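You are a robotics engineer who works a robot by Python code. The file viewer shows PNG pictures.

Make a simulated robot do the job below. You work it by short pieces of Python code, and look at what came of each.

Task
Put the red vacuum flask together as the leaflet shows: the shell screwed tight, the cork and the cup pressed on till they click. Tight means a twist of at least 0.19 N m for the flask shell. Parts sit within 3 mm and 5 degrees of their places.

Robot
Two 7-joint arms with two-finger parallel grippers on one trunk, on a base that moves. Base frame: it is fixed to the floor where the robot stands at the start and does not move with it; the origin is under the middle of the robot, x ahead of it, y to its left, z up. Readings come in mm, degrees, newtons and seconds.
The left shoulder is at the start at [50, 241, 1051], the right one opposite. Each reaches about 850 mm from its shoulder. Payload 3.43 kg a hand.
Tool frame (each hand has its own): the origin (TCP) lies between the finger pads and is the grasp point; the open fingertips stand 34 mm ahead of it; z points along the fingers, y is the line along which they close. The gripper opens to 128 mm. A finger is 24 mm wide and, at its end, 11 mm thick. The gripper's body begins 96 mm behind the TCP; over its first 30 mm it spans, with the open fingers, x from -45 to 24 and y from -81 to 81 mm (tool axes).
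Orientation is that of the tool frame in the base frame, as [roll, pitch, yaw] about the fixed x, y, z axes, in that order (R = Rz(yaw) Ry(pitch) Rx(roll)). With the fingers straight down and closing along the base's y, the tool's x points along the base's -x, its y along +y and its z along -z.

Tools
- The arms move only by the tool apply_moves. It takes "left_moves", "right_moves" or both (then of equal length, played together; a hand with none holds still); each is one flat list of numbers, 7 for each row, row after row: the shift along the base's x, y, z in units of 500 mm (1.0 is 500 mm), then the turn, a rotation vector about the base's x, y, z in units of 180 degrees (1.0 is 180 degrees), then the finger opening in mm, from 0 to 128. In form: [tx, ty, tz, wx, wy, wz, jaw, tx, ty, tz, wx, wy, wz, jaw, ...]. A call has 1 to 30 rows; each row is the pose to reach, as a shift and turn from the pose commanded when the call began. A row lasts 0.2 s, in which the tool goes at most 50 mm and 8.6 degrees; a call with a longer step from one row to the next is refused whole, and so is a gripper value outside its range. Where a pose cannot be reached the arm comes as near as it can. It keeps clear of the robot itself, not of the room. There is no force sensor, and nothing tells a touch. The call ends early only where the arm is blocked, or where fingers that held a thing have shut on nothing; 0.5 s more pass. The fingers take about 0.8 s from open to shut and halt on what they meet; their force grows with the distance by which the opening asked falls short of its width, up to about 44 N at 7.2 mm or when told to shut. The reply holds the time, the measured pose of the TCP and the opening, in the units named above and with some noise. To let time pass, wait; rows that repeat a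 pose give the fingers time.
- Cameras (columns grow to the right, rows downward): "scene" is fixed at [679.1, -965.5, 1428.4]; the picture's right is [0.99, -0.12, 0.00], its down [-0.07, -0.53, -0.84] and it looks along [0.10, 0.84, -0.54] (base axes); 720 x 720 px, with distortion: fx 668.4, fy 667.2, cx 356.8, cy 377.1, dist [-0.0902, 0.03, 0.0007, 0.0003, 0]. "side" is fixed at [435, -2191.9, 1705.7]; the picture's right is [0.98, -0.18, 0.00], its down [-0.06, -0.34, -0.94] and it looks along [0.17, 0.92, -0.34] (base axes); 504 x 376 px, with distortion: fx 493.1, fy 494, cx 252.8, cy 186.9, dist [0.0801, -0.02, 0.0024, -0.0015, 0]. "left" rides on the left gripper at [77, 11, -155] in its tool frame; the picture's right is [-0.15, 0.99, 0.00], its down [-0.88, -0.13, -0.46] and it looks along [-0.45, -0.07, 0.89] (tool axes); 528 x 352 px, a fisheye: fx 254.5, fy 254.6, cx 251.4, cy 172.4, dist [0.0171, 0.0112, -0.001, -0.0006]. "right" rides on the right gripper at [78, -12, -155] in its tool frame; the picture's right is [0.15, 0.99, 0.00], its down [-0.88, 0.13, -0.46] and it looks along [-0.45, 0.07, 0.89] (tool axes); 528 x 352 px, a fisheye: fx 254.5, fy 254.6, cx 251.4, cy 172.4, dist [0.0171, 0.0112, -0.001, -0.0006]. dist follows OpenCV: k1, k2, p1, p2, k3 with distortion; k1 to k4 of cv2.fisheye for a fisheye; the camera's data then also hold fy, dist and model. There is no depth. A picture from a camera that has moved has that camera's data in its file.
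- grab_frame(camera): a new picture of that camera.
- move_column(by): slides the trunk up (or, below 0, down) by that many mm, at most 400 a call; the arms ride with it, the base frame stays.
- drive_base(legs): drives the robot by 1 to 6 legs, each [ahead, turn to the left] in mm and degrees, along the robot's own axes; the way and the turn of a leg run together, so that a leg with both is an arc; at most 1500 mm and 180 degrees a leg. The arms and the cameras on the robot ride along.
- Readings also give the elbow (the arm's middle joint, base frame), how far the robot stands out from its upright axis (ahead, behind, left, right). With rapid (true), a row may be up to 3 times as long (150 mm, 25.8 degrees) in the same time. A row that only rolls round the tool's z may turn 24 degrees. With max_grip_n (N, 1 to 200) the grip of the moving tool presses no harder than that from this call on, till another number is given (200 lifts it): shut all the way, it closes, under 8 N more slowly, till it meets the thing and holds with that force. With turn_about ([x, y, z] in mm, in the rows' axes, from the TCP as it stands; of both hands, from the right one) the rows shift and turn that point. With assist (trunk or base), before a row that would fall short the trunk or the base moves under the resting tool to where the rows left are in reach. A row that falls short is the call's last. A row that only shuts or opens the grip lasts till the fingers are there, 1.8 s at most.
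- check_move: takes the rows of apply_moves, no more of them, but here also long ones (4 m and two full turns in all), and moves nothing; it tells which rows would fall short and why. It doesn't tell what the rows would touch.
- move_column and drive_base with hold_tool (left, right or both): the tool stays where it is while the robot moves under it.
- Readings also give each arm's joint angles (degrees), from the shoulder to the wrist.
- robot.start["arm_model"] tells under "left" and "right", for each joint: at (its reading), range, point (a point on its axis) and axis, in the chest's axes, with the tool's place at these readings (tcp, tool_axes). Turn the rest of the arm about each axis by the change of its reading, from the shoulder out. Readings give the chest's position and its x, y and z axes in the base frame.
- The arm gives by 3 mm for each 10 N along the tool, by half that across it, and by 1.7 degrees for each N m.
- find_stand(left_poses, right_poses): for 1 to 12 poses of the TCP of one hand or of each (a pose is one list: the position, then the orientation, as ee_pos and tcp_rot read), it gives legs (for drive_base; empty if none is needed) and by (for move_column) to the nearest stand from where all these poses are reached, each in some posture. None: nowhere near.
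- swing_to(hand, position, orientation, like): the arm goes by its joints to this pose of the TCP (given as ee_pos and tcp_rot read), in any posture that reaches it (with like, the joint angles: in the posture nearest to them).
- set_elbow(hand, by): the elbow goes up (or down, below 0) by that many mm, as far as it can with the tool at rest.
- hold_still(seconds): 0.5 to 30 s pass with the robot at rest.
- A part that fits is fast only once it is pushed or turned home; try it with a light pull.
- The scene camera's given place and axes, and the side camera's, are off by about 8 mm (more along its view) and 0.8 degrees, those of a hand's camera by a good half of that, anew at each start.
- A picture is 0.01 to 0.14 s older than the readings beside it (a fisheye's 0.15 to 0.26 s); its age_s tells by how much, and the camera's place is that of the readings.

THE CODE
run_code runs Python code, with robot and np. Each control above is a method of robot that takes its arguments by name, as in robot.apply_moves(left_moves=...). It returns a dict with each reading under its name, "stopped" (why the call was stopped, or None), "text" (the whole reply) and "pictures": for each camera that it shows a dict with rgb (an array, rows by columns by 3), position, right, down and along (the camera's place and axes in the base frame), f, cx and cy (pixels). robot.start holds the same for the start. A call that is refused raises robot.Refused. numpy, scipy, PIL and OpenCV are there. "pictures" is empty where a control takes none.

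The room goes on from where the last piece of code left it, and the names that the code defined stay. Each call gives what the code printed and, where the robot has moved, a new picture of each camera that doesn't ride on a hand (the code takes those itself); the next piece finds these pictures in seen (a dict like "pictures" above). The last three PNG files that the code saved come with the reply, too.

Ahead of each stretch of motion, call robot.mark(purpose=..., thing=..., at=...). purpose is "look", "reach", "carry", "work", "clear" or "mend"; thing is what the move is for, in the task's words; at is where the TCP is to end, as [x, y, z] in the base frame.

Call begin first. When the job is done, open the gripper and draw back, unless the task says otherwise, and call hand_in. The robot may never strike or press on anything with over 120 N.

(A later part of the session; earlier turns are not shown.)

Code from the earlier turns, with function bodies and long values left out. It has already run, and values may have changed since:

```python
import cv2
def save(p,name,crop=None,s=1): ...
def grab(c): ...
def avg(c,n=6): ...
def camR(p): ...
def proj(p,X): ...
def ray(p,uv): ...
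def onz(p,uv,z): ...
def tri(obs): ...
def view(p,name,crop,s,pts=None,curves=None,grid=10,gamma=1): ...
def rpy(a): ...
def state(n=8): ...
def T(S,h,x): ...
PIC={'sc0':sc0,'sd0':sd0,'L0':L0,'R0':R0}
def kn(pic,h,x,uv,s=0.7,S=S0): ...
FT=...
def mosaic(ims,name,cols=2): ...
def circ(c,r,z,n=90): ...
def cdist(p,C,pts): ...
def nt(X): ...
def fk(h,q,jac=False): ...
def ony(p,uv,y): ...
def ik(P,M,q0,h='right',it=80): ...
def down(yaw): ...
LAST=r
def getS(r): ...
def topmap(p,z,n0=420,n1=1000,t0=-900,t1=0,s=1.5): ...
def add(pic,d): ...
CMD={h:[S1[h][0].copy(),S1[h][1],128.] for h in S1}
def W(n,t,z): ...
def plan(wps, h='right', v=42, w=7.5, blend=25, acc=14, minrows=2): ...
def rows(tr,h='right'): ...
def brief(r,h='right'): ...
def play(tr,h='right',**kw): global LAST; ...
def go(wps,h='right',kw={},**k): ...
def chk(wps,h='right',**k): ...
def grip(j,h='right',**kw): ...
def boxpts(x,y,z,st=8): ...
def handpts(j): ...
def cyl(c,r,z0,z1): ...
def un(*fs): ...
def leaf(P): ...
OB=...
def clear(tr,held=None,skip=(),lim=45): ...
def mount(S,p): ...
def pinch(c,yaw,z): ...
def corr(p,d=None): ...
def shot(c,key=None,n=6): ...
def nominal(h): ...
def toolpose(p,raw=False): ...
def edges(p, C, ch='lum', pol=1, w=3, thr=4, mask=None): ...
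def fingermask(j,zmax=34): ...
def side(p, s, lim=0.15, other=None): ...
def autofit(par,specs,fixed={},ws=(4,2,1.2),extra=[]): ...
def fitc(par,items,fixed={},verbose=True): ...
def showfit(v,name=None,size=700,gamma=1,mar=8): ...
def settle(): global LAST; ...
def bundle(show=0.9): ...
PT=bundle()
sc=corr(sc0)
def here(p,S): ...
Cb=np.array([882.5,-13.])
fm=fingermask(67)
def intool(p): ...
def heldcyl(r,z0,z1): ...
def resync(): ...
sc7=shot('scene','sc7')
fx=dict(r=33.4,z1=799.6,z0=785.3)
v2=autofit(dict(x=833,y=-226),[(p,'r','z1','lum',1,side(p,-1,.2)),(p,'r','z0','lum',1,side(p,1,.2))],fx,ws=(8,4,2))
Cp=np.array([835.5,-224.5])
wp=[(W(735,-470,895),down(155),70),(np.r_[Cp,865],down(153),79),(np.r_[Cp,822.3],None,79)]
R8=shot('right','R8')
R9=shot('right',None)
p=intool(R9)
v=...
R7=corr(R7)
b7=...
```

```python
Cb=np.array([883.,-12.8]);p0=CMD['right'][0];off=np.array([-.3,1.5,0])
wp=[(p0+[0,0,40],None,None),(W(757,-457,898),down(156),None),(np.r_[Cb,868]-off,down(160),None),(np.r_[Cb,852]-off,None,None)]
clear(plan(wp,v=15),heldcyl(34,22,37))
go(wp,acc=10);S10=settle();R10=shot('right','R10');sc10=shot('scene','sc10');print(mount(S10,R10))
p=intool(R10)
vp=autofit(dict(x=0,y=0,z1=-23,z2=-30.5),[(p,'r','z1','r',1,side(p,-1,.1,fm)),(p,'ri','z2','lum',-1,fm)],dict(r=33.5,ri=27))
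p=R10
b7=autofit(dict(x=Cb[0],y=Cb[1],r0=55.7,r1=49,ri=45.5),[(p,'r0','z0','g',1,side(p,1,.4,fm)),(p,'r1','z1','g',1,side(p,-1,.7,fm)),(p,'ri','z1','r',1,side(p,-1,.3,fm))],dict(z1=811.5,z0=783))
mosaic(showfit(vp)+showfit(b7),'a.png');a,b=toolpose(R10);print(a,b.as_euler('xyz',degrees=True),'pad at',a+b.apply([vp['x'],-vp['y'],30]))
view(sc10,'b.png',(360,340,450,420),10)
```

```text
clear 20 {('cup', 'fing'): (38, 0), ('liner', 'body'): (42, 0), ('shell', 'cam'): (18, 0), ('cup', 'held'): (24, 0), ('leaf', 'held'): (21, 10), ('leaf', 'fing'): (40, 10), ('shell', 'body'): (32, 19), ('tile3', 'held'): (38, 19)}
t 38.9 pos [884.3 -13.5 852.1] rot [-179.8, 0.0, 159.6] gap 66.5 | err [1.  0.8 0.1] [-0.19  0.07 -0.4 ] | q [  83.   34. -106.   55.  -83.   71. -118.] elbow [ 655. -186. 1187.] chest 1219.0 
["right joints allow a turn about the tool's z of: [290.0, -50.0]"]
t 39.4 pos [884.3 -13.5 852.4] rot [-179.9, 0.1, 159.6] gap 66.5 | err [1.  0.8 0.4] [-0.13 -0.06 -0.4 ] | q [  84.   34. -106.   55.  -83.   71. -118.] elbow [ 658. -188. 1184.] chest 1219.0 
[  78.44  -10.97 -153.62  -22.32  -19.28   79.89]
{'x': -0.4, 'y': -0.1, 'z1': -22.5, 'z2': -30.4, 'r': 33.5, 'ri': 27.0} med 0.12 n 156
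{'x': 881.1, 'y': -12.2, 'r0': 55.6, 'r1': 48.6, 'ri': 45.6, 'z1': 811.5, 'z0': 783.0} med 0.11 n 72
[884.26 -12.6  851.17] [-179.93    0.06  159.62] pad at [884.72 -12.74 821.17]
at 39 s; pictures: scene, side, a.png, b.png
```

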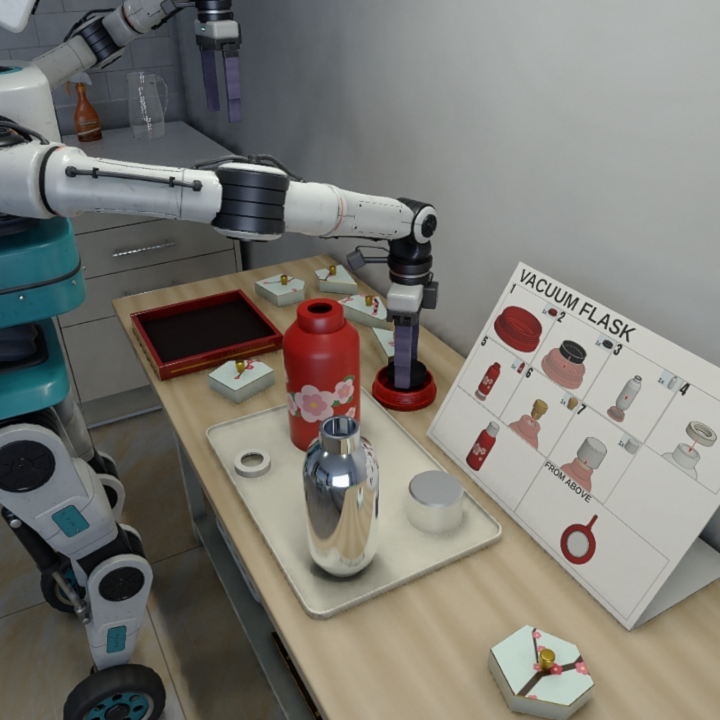

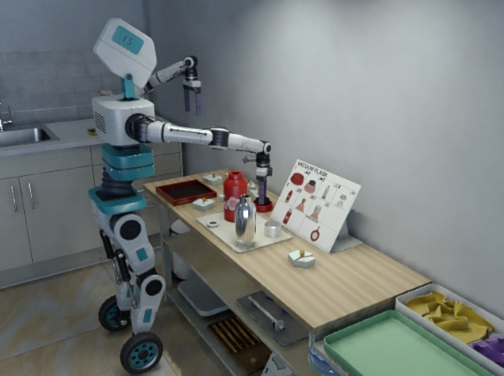

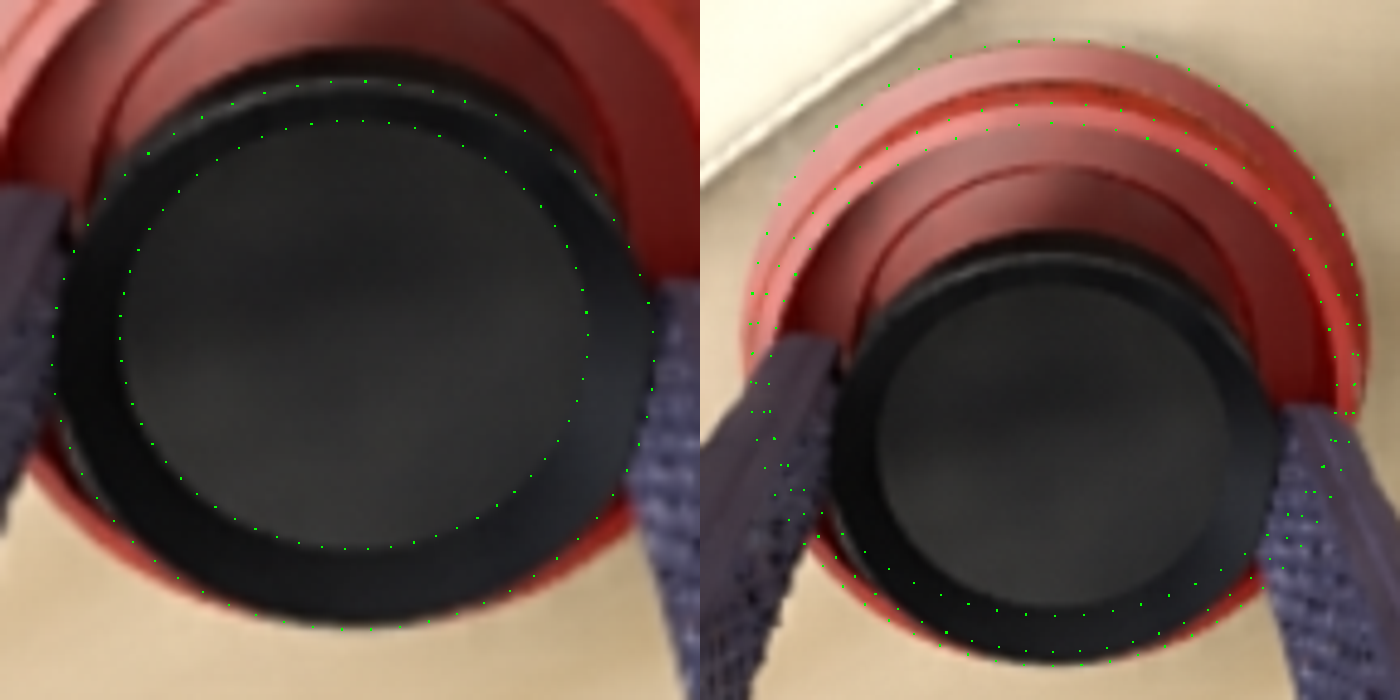

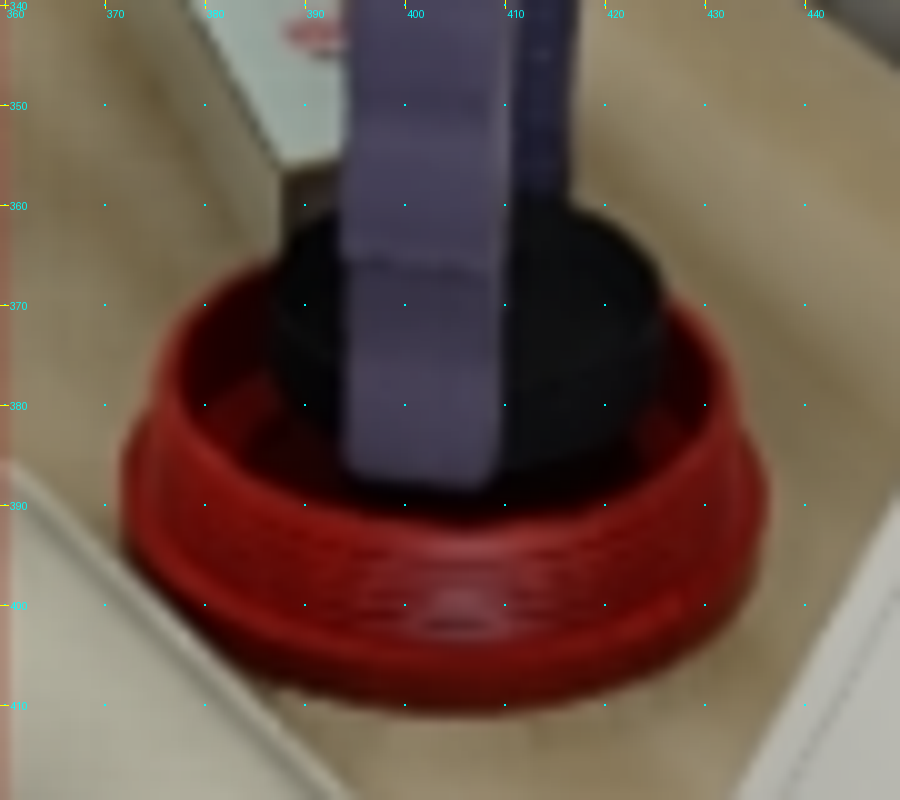

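```python
go([(CMD['right'][0]+[-3.2,.6,-5],None,None)],minrows=2);S11=settle();R11=shot('right','R11');sc11=shot('scene','sc11')
p=R11
b7=autofit(dict(x=Cb[0],y=Cb[1],r0=55.7,r1=49,ri=45.5),[(p,'r0','z0','g',1,side(p,1,.4,fm)),(p,'r1','z1','g',1,side(p,-1,.7,fm)),(p,'ri','z1','r',1,side(p,-1,-2,fm))],dict(z1=811.5,z0=783))
a,b=toolpose(R11);print(a,b.as_euler('xyz',degrees=True),'pad at',a+b.apply([vp['x'],-vp['y'],30]))
mosaic(showfit(b7)+[view(sc11,None,(365,345,445,420),9)],'a.png')
```

```text
t 40.1 pos [880.3 -12.9 847. ] rot [-179.9, 0.1, 159.6] gap 66.5 | err [0.2 0.8 0. ] [-0.13 -0.06 -0.4 ] | q [  83.   34. -106.   56.  -84.   70. -118.] elbow [ 657. -188. 1180.] chest 1219.0 
["right joints allow a turn about the tool's z of: [290.0, -50.0]"]
t 40.6 pos [880.2 -13.  847.1] rot [-179.9, 0.1, 159.6] gap 66.5 | err [0.1 0.7 0.1] [-0.13 -0.06 -0.4 ] | q [  83.   34. -106.   56.  -84.   70. -118.] elbow [ 657. -188. 1180.] chest 1219.0 
{'x': 882.1, 'y': -13.9, 'r0': 56.0, 'r1': 48.8, 'ri': 45.7, 'z1': 811.5, 'z0': 783.0} med 0.1 n 137
[881.27 -13.78 846.32] [-179.91   -0.05  159.59] pad at [881.68 -13.91 816.32]
at 41 s; pictures: scene, side, a.png
```

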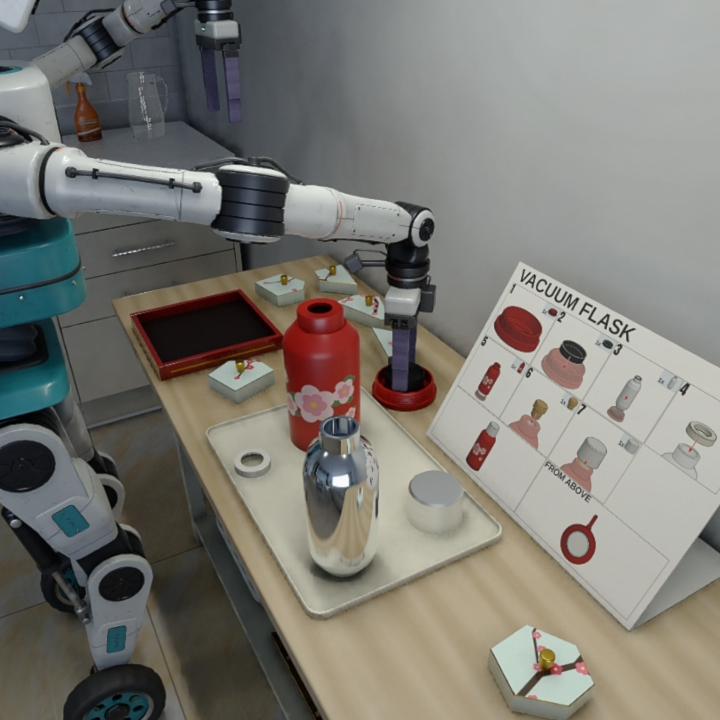

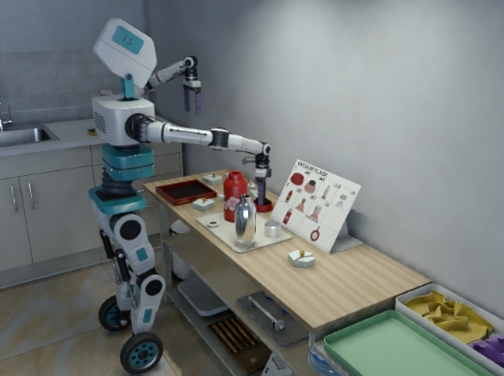

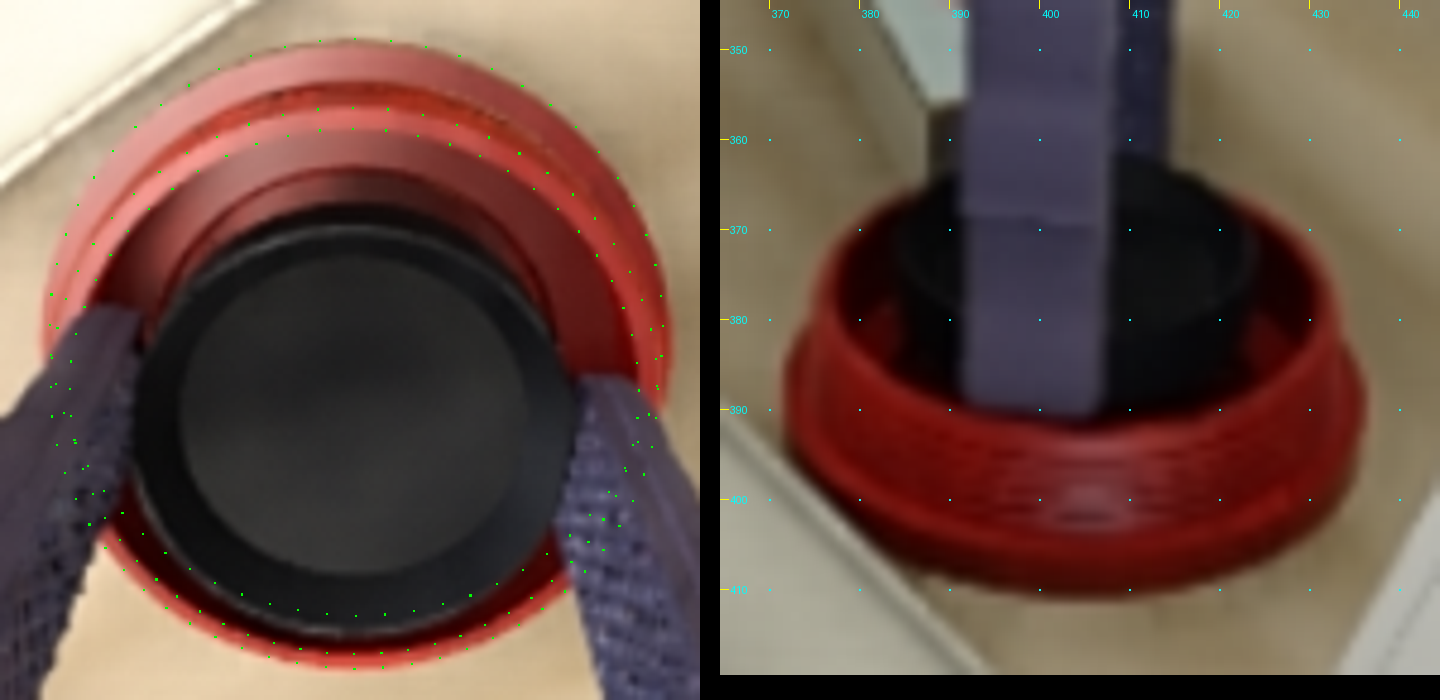

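```python
robot.mark(purpose='clear',thing='black pad',at=list(map(float,CMD['right'][0])))
grip(76,max_grip_n=200)
R12=shot('right','R12');sc12=shot('scene','sc12')
mosaic([view(R12,None,(170,65,330,225),4.4,curves=[circ((882.1,-13.9),33.4,800)],grid=0),view(sc12,None,(365,345,445,420),9,gamma=.7,grid=0,curves=[circ((882.1,-13.9),33.4,800)])],'a.png')
```

```text
t 41.4 pos [880.3 -13.1 847.1] rot [-179.9, 0.1, 159.6] gap 76.3 | err [0.2 0.6 0.1] [-0.13 -0.06 -0.4 ] | q [  83.   34. -106.   56.  -84.   70. -118.] elbow [ 657. -188. 1180.] chest 1219.0 
["right joints allow a turn about the tool's z of: [290.0, -50.0]"]
at 41 s; pictures: scene, side, a.png
```

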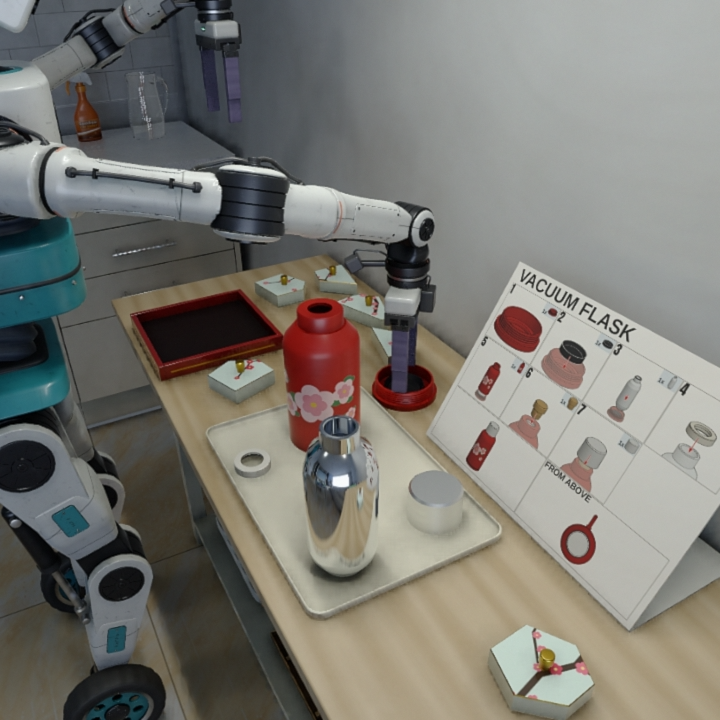

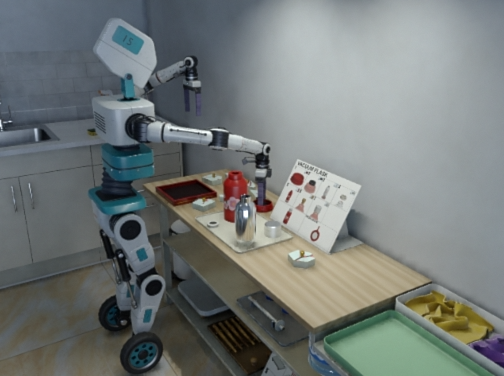

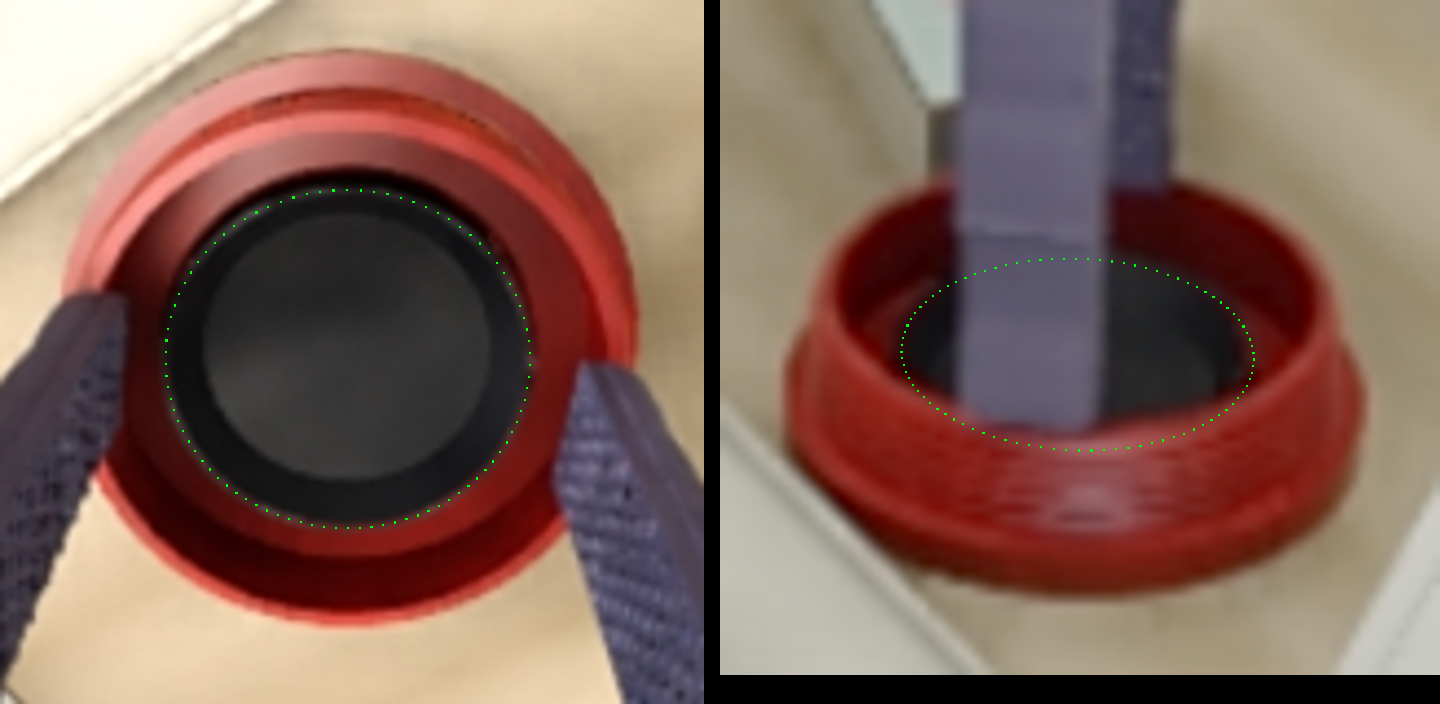

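```python
fm=fingermask(76);p=R12
padin=autofit(dict(x=882,y=-14,z1=800,z2=792.3),[(p,'r','z1','r',1,side(p,-1,.1,fm)),(p,'ri','z2','lum',-1,fm)],dict(r=33.5,ri=27))
Cb=np.array([882.2,-13.2]);Cl=PT['liner'][:2].copy()
OB['base']=cyl(Cb,56,780,812)
robot.mark(purpose='reach',thing='glass liner',at=[737.7,-378.2,925.])
p0=CMD['right'][0]
wp=[(p0+[-5,-5,70],None,85),(W(720,-480,1040),down(148),105),(np.r_[Cl,1062],down(137),108),(np.r_[Cl,1042],down(135),108)]
clear(plan(wp,v=15,blend=40))
go(wp,blend=40);S13=settle();R13=shot('right','R13');sc13=shot('scene','sc13');print(mount(S13,R13))
view(R13,'a.png',(0,0,528,352),2.8,grid=20,pts=proj(R13,np.array(list(PT.values()))),curves=[circ(Cl,21.2,992)])
view(R13,'b.png',(195,85,305,195),10,curves=[circ(Cl,21.2,992,40)])
```

```text
{'x': 881.9, 'y': -14.0, 'z1': 798.8, 'z2': 792.2, 'r': 33.5, 'ri': 27.0} med 0.13 n 190
clear 36 {('tile3', 'fing'): (25, 0), ('base', 'fing'): (11, 0), ('shell', 'body'): (32, 0), ('shell', 'fing'): (34, 9), ('liner', 'fing'): (28, 27)}
t 45.0 pos [ 735.9 -376.9 1041.8] rot [-180.0, -0.3, 134.9] gap 107.5 | err [-1.75  1.34 -0.2 ] [ 0.21  0.21 -0.1 ] | q [ 110.   97.  -98.   90.  -92.  103. -122.] elbow [ 448. -427. 1213.] chest 1222.2 
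["right joints allow a turn about the tool's z of: [290.0, -50.0]"]
t 45.5 pos [ 736.  -376.8 1041.7] rot [-180.0, -0.3, 134.9] gap 107.5 | err [-1.65  1.44 -0.3 ] [ 0.21  0.21 -0.1 ] | q [ 110.   97.  -98.   90.  -92.  103. -122.] elbow [ 448. -427. 1213.] chest 1222.2 
[  75.32  -11.16 -154.01  -22.39  -19.25   80.04]
at 46 s; pictures: scene, side, a.png, b.png
```

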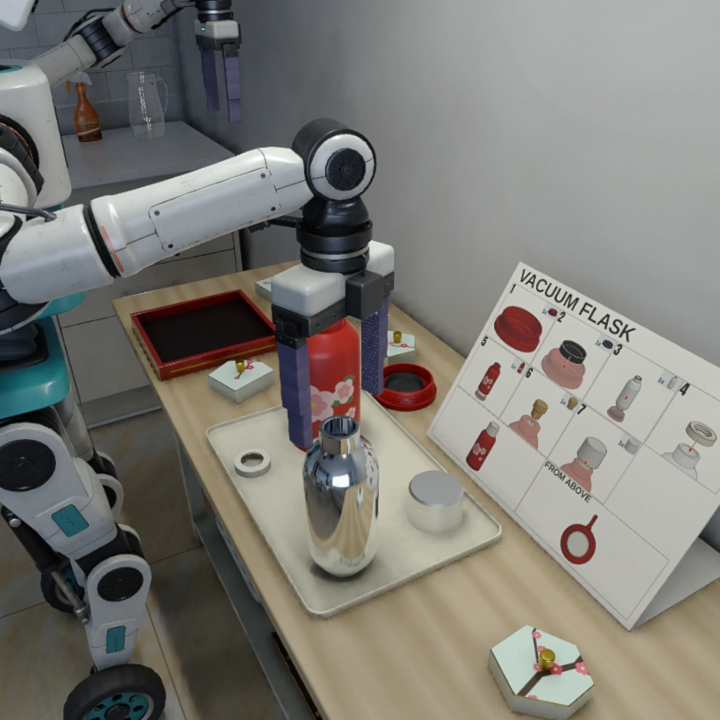

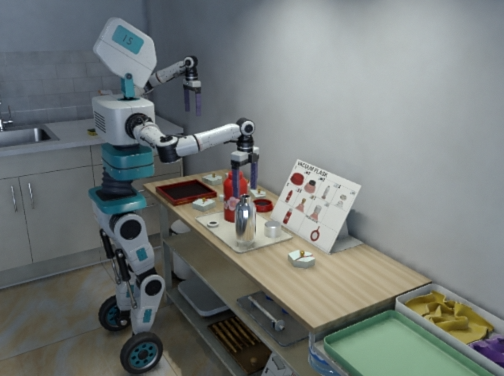

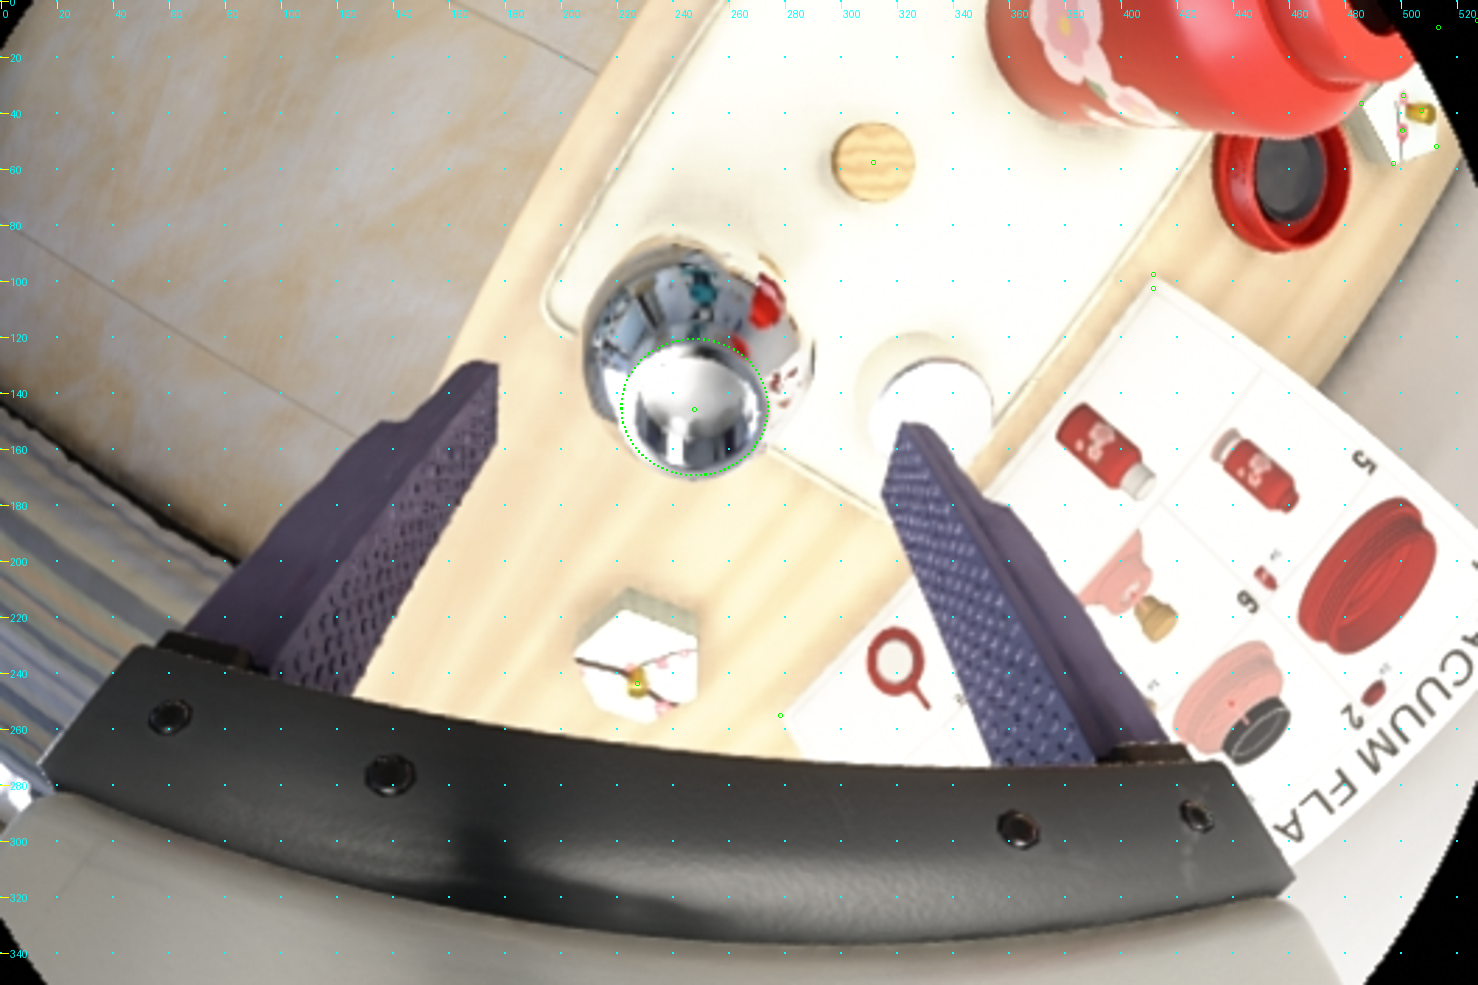

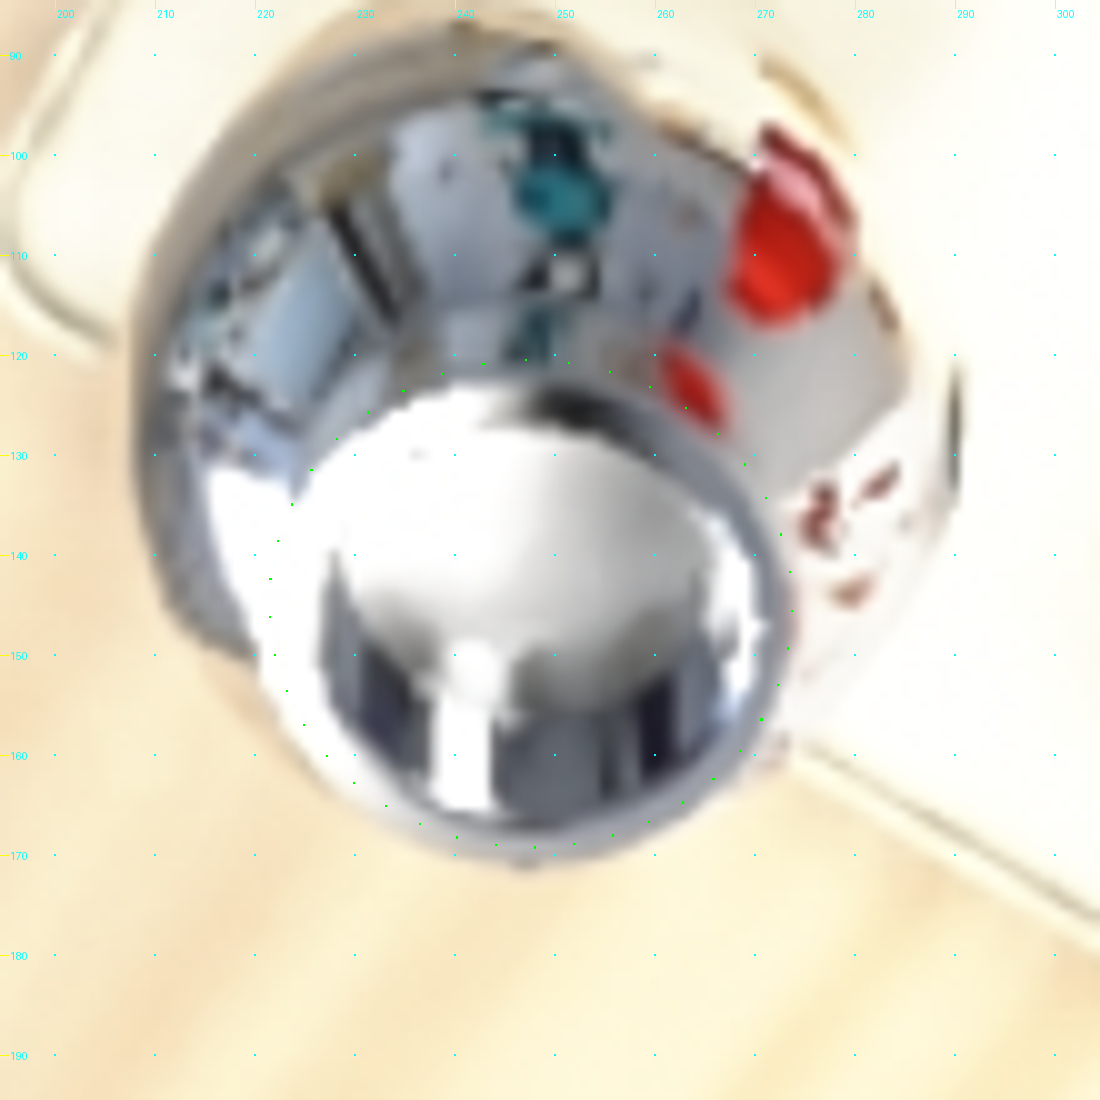

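```python
v=fitc(dict(x=738,y=-378,r=21.2,ri=17.5),[(R13,'r','z',[(247,171.3),(260,168.3),(270,158.5),(273.5,147),(268,132),(247,122.4),(233,126),(224.5,134.5),(220.5,150),(236,169.3)]),(R13,'ri','z',[(247,167.7),(247,126.8),(226.2,149),(258,129.8),(258,164.3)])],dict(z=992))
cl=proj(R13,[v['x'],v['y'],992])[0]
ck=autofit(dict(x=736,y=-266.8,r=21),[(R13,'r','z','b',1,side(R13,-1,-.6))],dict(z=816));cc=proj(R13,[ck['x'],ck['y'],816])[0];print(cl,cc)
add('R13',dict(liner=tuple(cl),corktop=tuple(cc)))
def flower(p,X,r=2.2):
    u=proj(p,X)[0];I=p['rgb'].astype(float);I=np.clip(I[...,0]-I[...,1]-15,0,40)
    U=proj(p,circ(X[:2],9,X[2],30))
    for _ in range(5):
        m=np.zeros((352*4,528*4),np.uint8);cv2.fillConvexPoly(m,np.round((U-U.mean(0)+u+.5)*4-.5).astype(np.int32),255);m=cv2.resize(m,(528,352),interpolation=cv2.INTER_AREA)*I
        yy,xx=np.mgrid[:352,:528];u=np.array([(m*xx).sum(),(m*yy).sum()])/m.sum()
    return u
for key,fs in [('R13',['f3a']),('R7',['f3a','f3b','f6b','f5a']),('R10',['f3a','f3b']),('R11',['f3a','f3b'])]:
    p=corr(PIC[key])
    for f in fs:
        u=flower(p,PT[f]);print(key,f,u,u-proj(p,PT[f])[0]);add(key,{f:tuple(u)})
mosaic([view(R13,None,(395,85,430,120),14,gamma=3),view(R13,None,(205,215,295,270),7,gamma=3),view(corr(R7),None,(200,140,235,175),14,gamma=2),view(corr(R11),None,(60,150,160,230),6,gamma=2,pts=proj(corr(R11),[PT['leafB'],PT['leafL']]))],'a.png')
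```

```text
{'x': 738.8, 'y': -379.7, 'r': 21.5, 'ri': 17.6, 'z': 992.0} med 0.08 n 19
{'x': 736.7, 'y': -266.2, 'r': 21.5, 'z': 816.0} med 0.1 n 95
[246.98 147.81] [311.93  57.61]
R13 f3a [500.51  46.86] [0.07 0.74]
R7 f3a [431.68 119.92] [-0.03  1.08]
R7 f3b [440.51 100.41] [0.19 2.19]
R7 f6b [426.04  17.68] [-0.06  1.32]
R7 f5a [509.16  78.74] [0.14 1.27]
R10 f3a [382.3  144.13] [-0.49 -1.33]
R10 f3b [395.02 119.53] [-0.11  0.27]
R11 f3a [384.74 150.69] [-1.73 -0.04]
R11 f3b [397.84 125.83] [-1.31  1.53]
at 46 s; pictures: a.png
```

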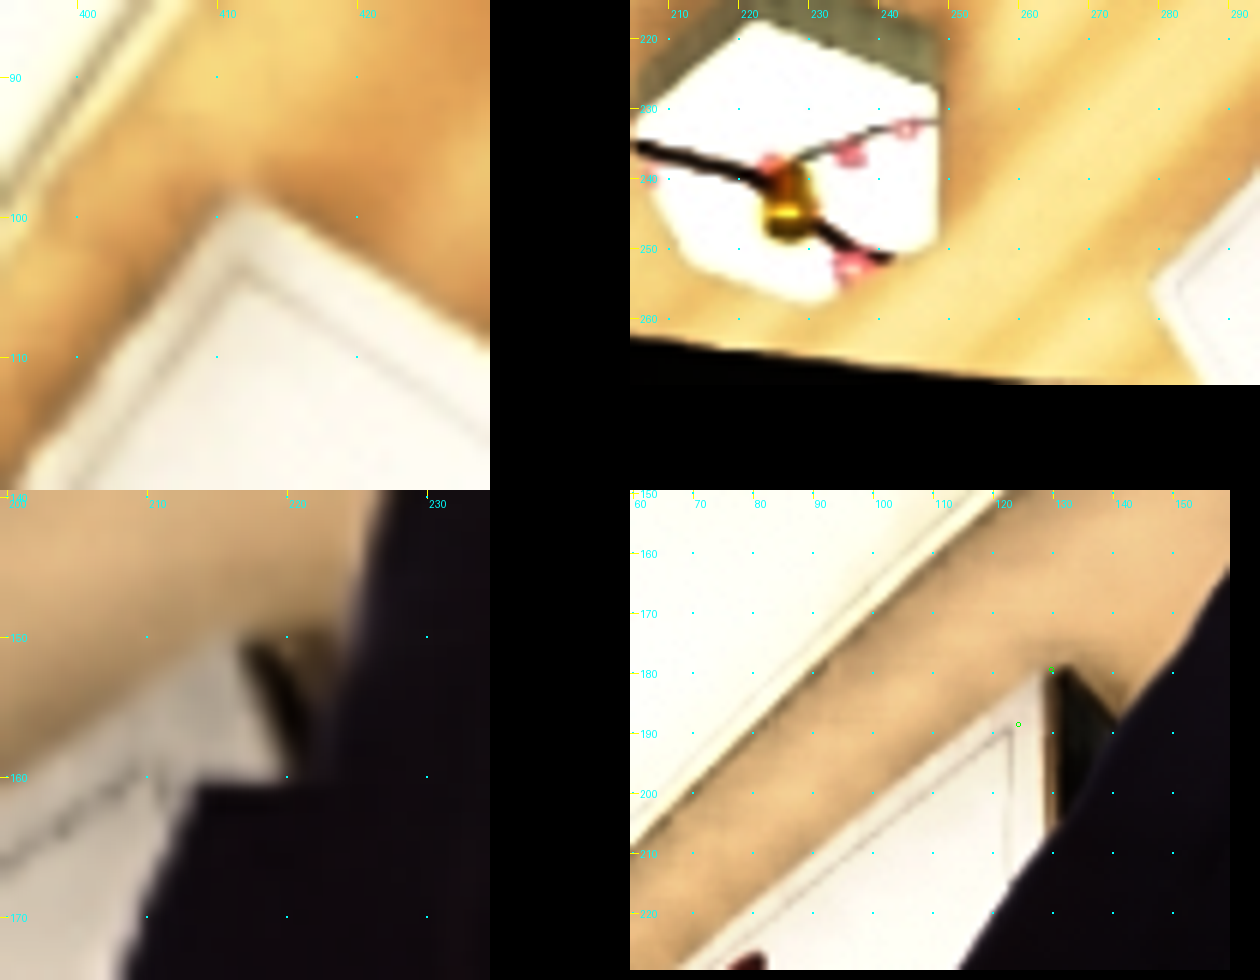

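```python
for k in['R7','R10','R11']: del FT['f3b'][k]
add('R13',dict(leafB=(411.7,97.6),leafL=(411.6,103.4),leafC=(278,255.5),knob4=(227,243.3)))
add('R7',dict(leafB=(215.7,149.3),leafL=(210.3,158.7)));add('R11',dict(leafB=(128,178.8),leafL=(123,188.7)))
PT=bundle()
for k in ['p3a','f3a','leafB','ring','shell','liner','corktop','trayBb']: print(k,PT[k])
a,b=toolpose(R13);off=a-CMD['right'][0];print(off,b.as_euler('xyz',degrees=True))
Cl=PT['liner'][:2].copy()
go([(np.r_[Cl,927]-off,None,101)],acc=10)
grip(0,max_grip_n=20)
R14=shot('right','R14');sc14=shot('scene','sc14');S14=getS(LAST);print(toolpose(R14)[0],toolpose(R14)[1].as_euler('xyz',degrees=True))
view(R14,'a.png',(0,0,528,352),2.8,grid=20,curves=[circ(Cl,21.3,PT['liner'][2])])
mosaic([view(corr(sc13),None,(280,390,410,590),5),view(sc14,None,(280,390,410,590),5)],'b.png')
```

```text
scene [ 9.03 -2.8  13.16  0.08  0.29 -0.34] [1.48 1.4  1.22 0.07 0.08 0.06]
side [ 2.5  -0.07 -1.42  0.05 -0.1   0.13] [4.69 4.68 6.11 0.12 0.12 0.18]
left [ 2.88 -0.29 -9.21 -0.19  0.01  0.26] [0.85 0.88 0.99 0.14 0.12 0.11]
right [ 2.58 -3.1  11.66  0.46 -0.07  0.13] [0.35 0.37 0.52 0.1  0.09 0.07]
 nu L0 [-0.03 -0.11 -0.1  -0.    0.01 -0.  ]
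 nu R0 [ 0.04  0.33 -0.03  0.04 -0.01 -0.02]
 nu R1 [ 1.06 -0.45 -1.02 -0.06  0.02 -0.08]
 nu L1 [ 0.44  0.42  0.25 -0.02 -0.06  0.04]
 nu R2 [ 0.4   0.17 -3.97  0.15  0.04  0.3 ]
 nu R3 [-0.67 -0.26  1.65 -0.03  0.05 -0.04]
 nu R4 [0.03 0.28 2.02 0.05 0.07 0.14]
 nu R5 [-0.16  0.11  0.22  0.01  0.02 -0.02]
 nu R7 [-0.01 -0.77  0.1  -0.05 -0.    0.04]
 nu R10 [-0.    0.84  0.08  0.04  0.   -0.02]
 nu R11 [ 0.66  0.07 -0.28  0.   -0.05 -0.  ]
 nu R13 [-0.16 -0.33 -0.12 -0.01 -0.    0.04]
  res sc0 trayC [-0.93  0.03]
  res sc0 kn [-0.96 -0.  ]
  res R0 p2a [ 1.49 -0.21]
  res L0 corktop [-1.17 -0.35]
  res R2 leafB [ 0.03 -0.98]
  res R5 leafB [-0.93  0.54]
  res sc2 kn [0.99 0.33]
  res sc5 kn [-0.19 -1.08]
p3a [866.13  63.23 810.47]
f3a [901.29  98.68 810.51]
leafB [ 893.9  -137.82  785.68]
ring [ 624.17 -179.1   797.73]
shell [ 737.28 -112.44 1003.62]
liner [ 737.91 -379.28  992.81]
corktop [ 735.85 -266.81  817.18]
trayBb [458.73  78.72 784.51]
[ 0.48  0.04 -1.17] [179.89  -0.33 134.82]
t 47.4 pos [ 737.2 -379.7  925.7] rot [-180.0, 0.0, 135.0] gap 101.5 | err [-0.23 -0.38 -2.47] [-0.  0. -0.] | q [ 106.   98. -114.   90.  -92.   82. -121.] elbow [ 444. -429. 1207.] chest 1222.4 
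["right joints allow a turn about the tool's z of: [290.0, -50.0]"]
t 48.7 pos [ 737.3 -379.6  925.6] rot [-180.0, 0.0, 135.0] gap 86.4 | err [-0.13 -0.28 -2.57] [-0.  0. -0.] | q [ 106.   98. -114.   90.  -92.   82. -121.] elbow [ 444. -429. 1207.] chest 1222.4 
["right joints allow a turn about the tool's z of: [290.0, -50.0]"]
[ 738.48 -378.37  927.13] [179.91  -0.07 134.95]
at 49 s; pictures: scene, side, a.png, b.png
```

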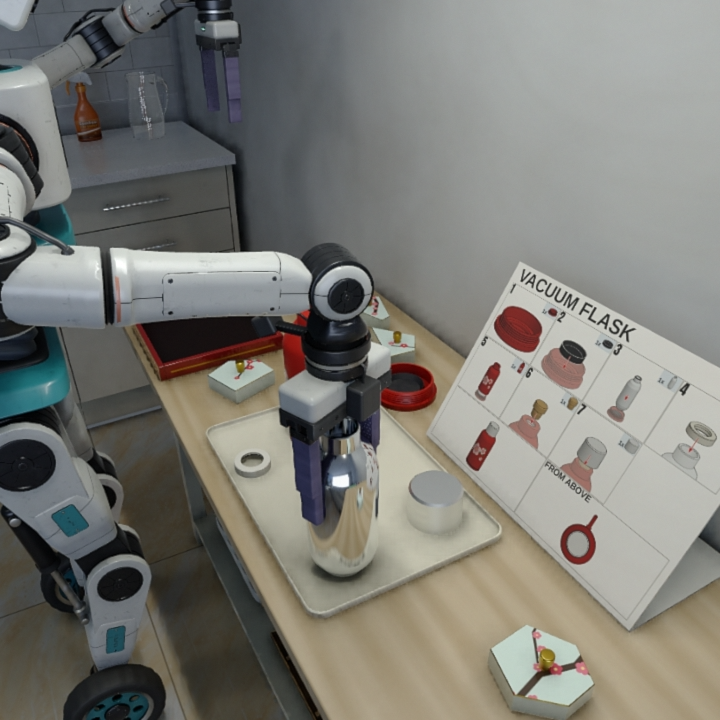

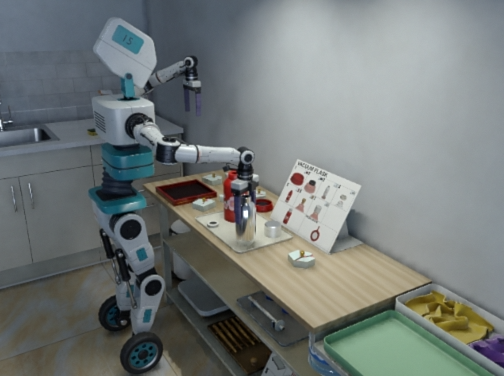

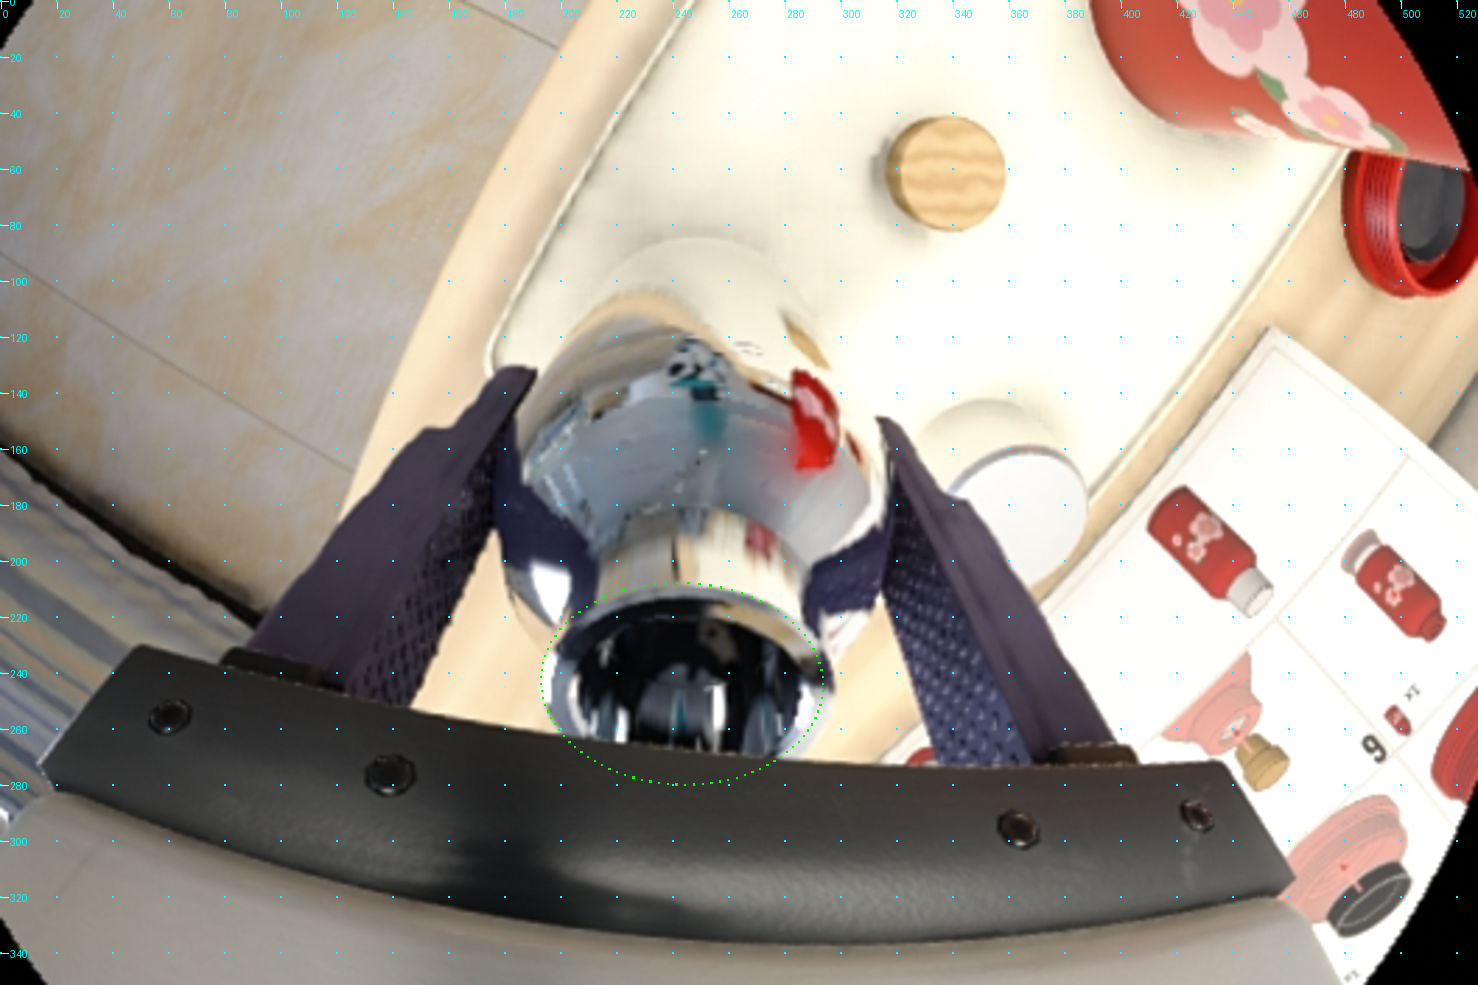

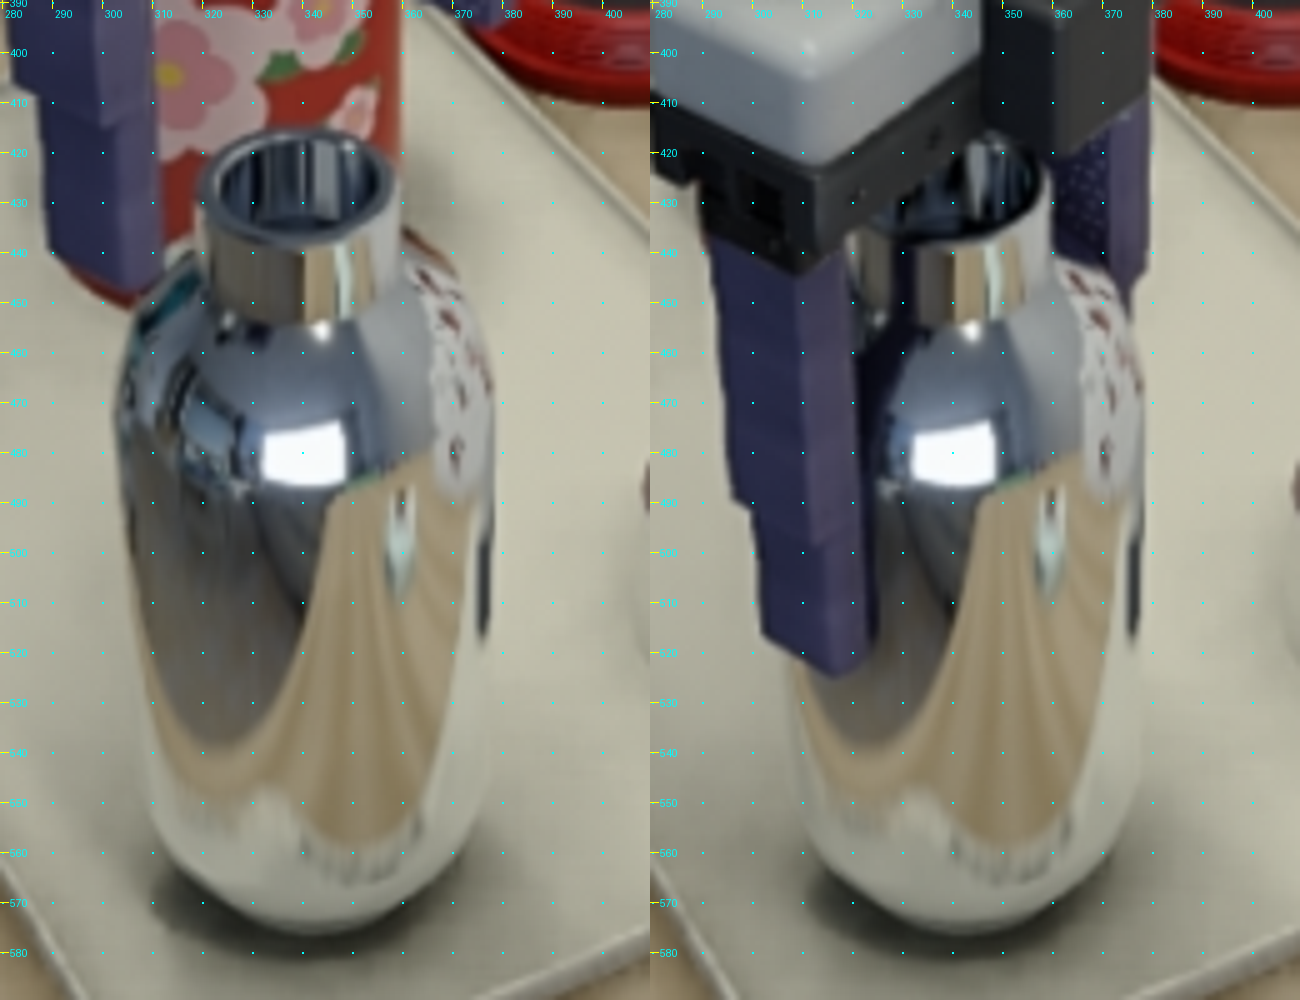

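```python
robot.mark(purpose='carry',thing='glass liner',at=[882.2,-13.4,934.])
Cb=np.array([882.1,-13.4]);p0=CMD['right'][0]
OB.pop('liner');OB['cork']=cyl((736,-266.8),22,780,818)
HL=np.r_[heldcyl(43.5,-20,125),heldcyl(28,141,142)]
wp=[(p0+[0,0,62],None,None),(W(660,-540,1000),down(141),None),(W(745,-462,1002),down(147),None),(np.r_[Cb,985],down(155),None),(np.r_[Cb,961],None,None)]
clear(plan(wp,v=15),HL);chk(wp)
```

```text
clear 34 {('cup', 'held'): (23, 11), ('cork', 'held'): (39, 9), ('shell', 'held'): (30, 23), ('leaf', 'held'): (26, 24), ('base', 'held'): (7, 33), ('tile3', 'held'): (38, 33)}
15 rows: every row is in reach
at 49 s; pictures: scene, side
```

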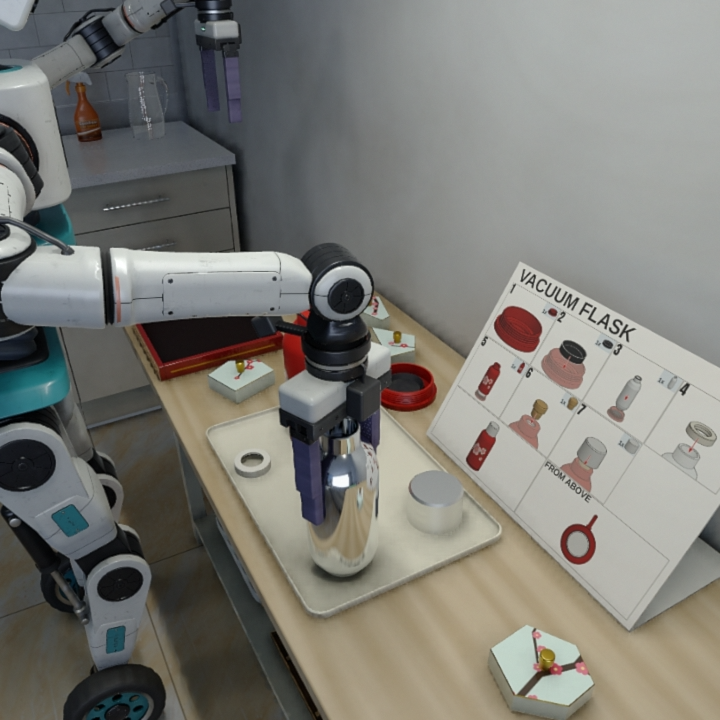

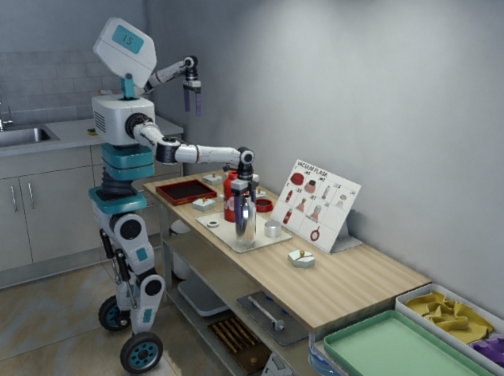

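```python
go(wp,v=34,acc=7);S15=settle();R15=shot('right','R15');sc15=shot('scene','sc15')
a,b=toolpose(R15);print(a,b.as_euler('xyz',degrees=True),'bottom',a+b.apply([0,0,141.6]))
fm=fingermask(87);p=R15
b7=autofit(dict(x=Cb[0],y=Cb[1]),[(p,'r0','z0','g',1,side(p,1,.3,fm))],dict(r0=55.9,z0=783))
prof=[(43.4,z) for z in(-10,40,80,110)]+[(27,141.6)]
cv=[a+b.apply(circ((0,0),r,z,60)) for r,z in prof]
mosaic([view(R15,None,(160,50,340,290),4,curves=[a+b.apply(circ((0,0),21.3,-65.7))],grid=0),view(sc15,None,(355,260,465,420),6,curves=cv,grid=0)],'a.png')
```

```text
t 53.1 pos [882.2 -12.7 960.1] rot [-179.8, 0.0, 154.5] gap 86.4 | err [ 0.1  0.7 -0.9] [-0.18  0.09 -0.5 ] | q [  96.   38. -108.   62.  -79.   80. -111.] elbow [ 654. -205. 1245.] chest 1222.5 
["right joints allow a turn about the tool's z of: [290.0, -60.0]"]
t 53.6 pos [882.3 -13.  960.1] rot [-179.8, -0.1, 154.5] gap 86.4 | err [ 0.2  0.4 -0.9] [-0.14  0.18 -0.5 ] | q [  96.   38. -108.   62.  -79.   80. -111.] elbow [ 654. -205. 1245.] chest 1222.5 
[884.1  -13.13 960.08] [-179.82   -0.06  154.61] bottom [883.76 -13.47 818.48]
{'x': 882.1, 'y': -14.7, 'r0': 55.9, 'z0': 783.0} med 0.11 n 18
at 54 s; pictures: scene, side, a.png
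```

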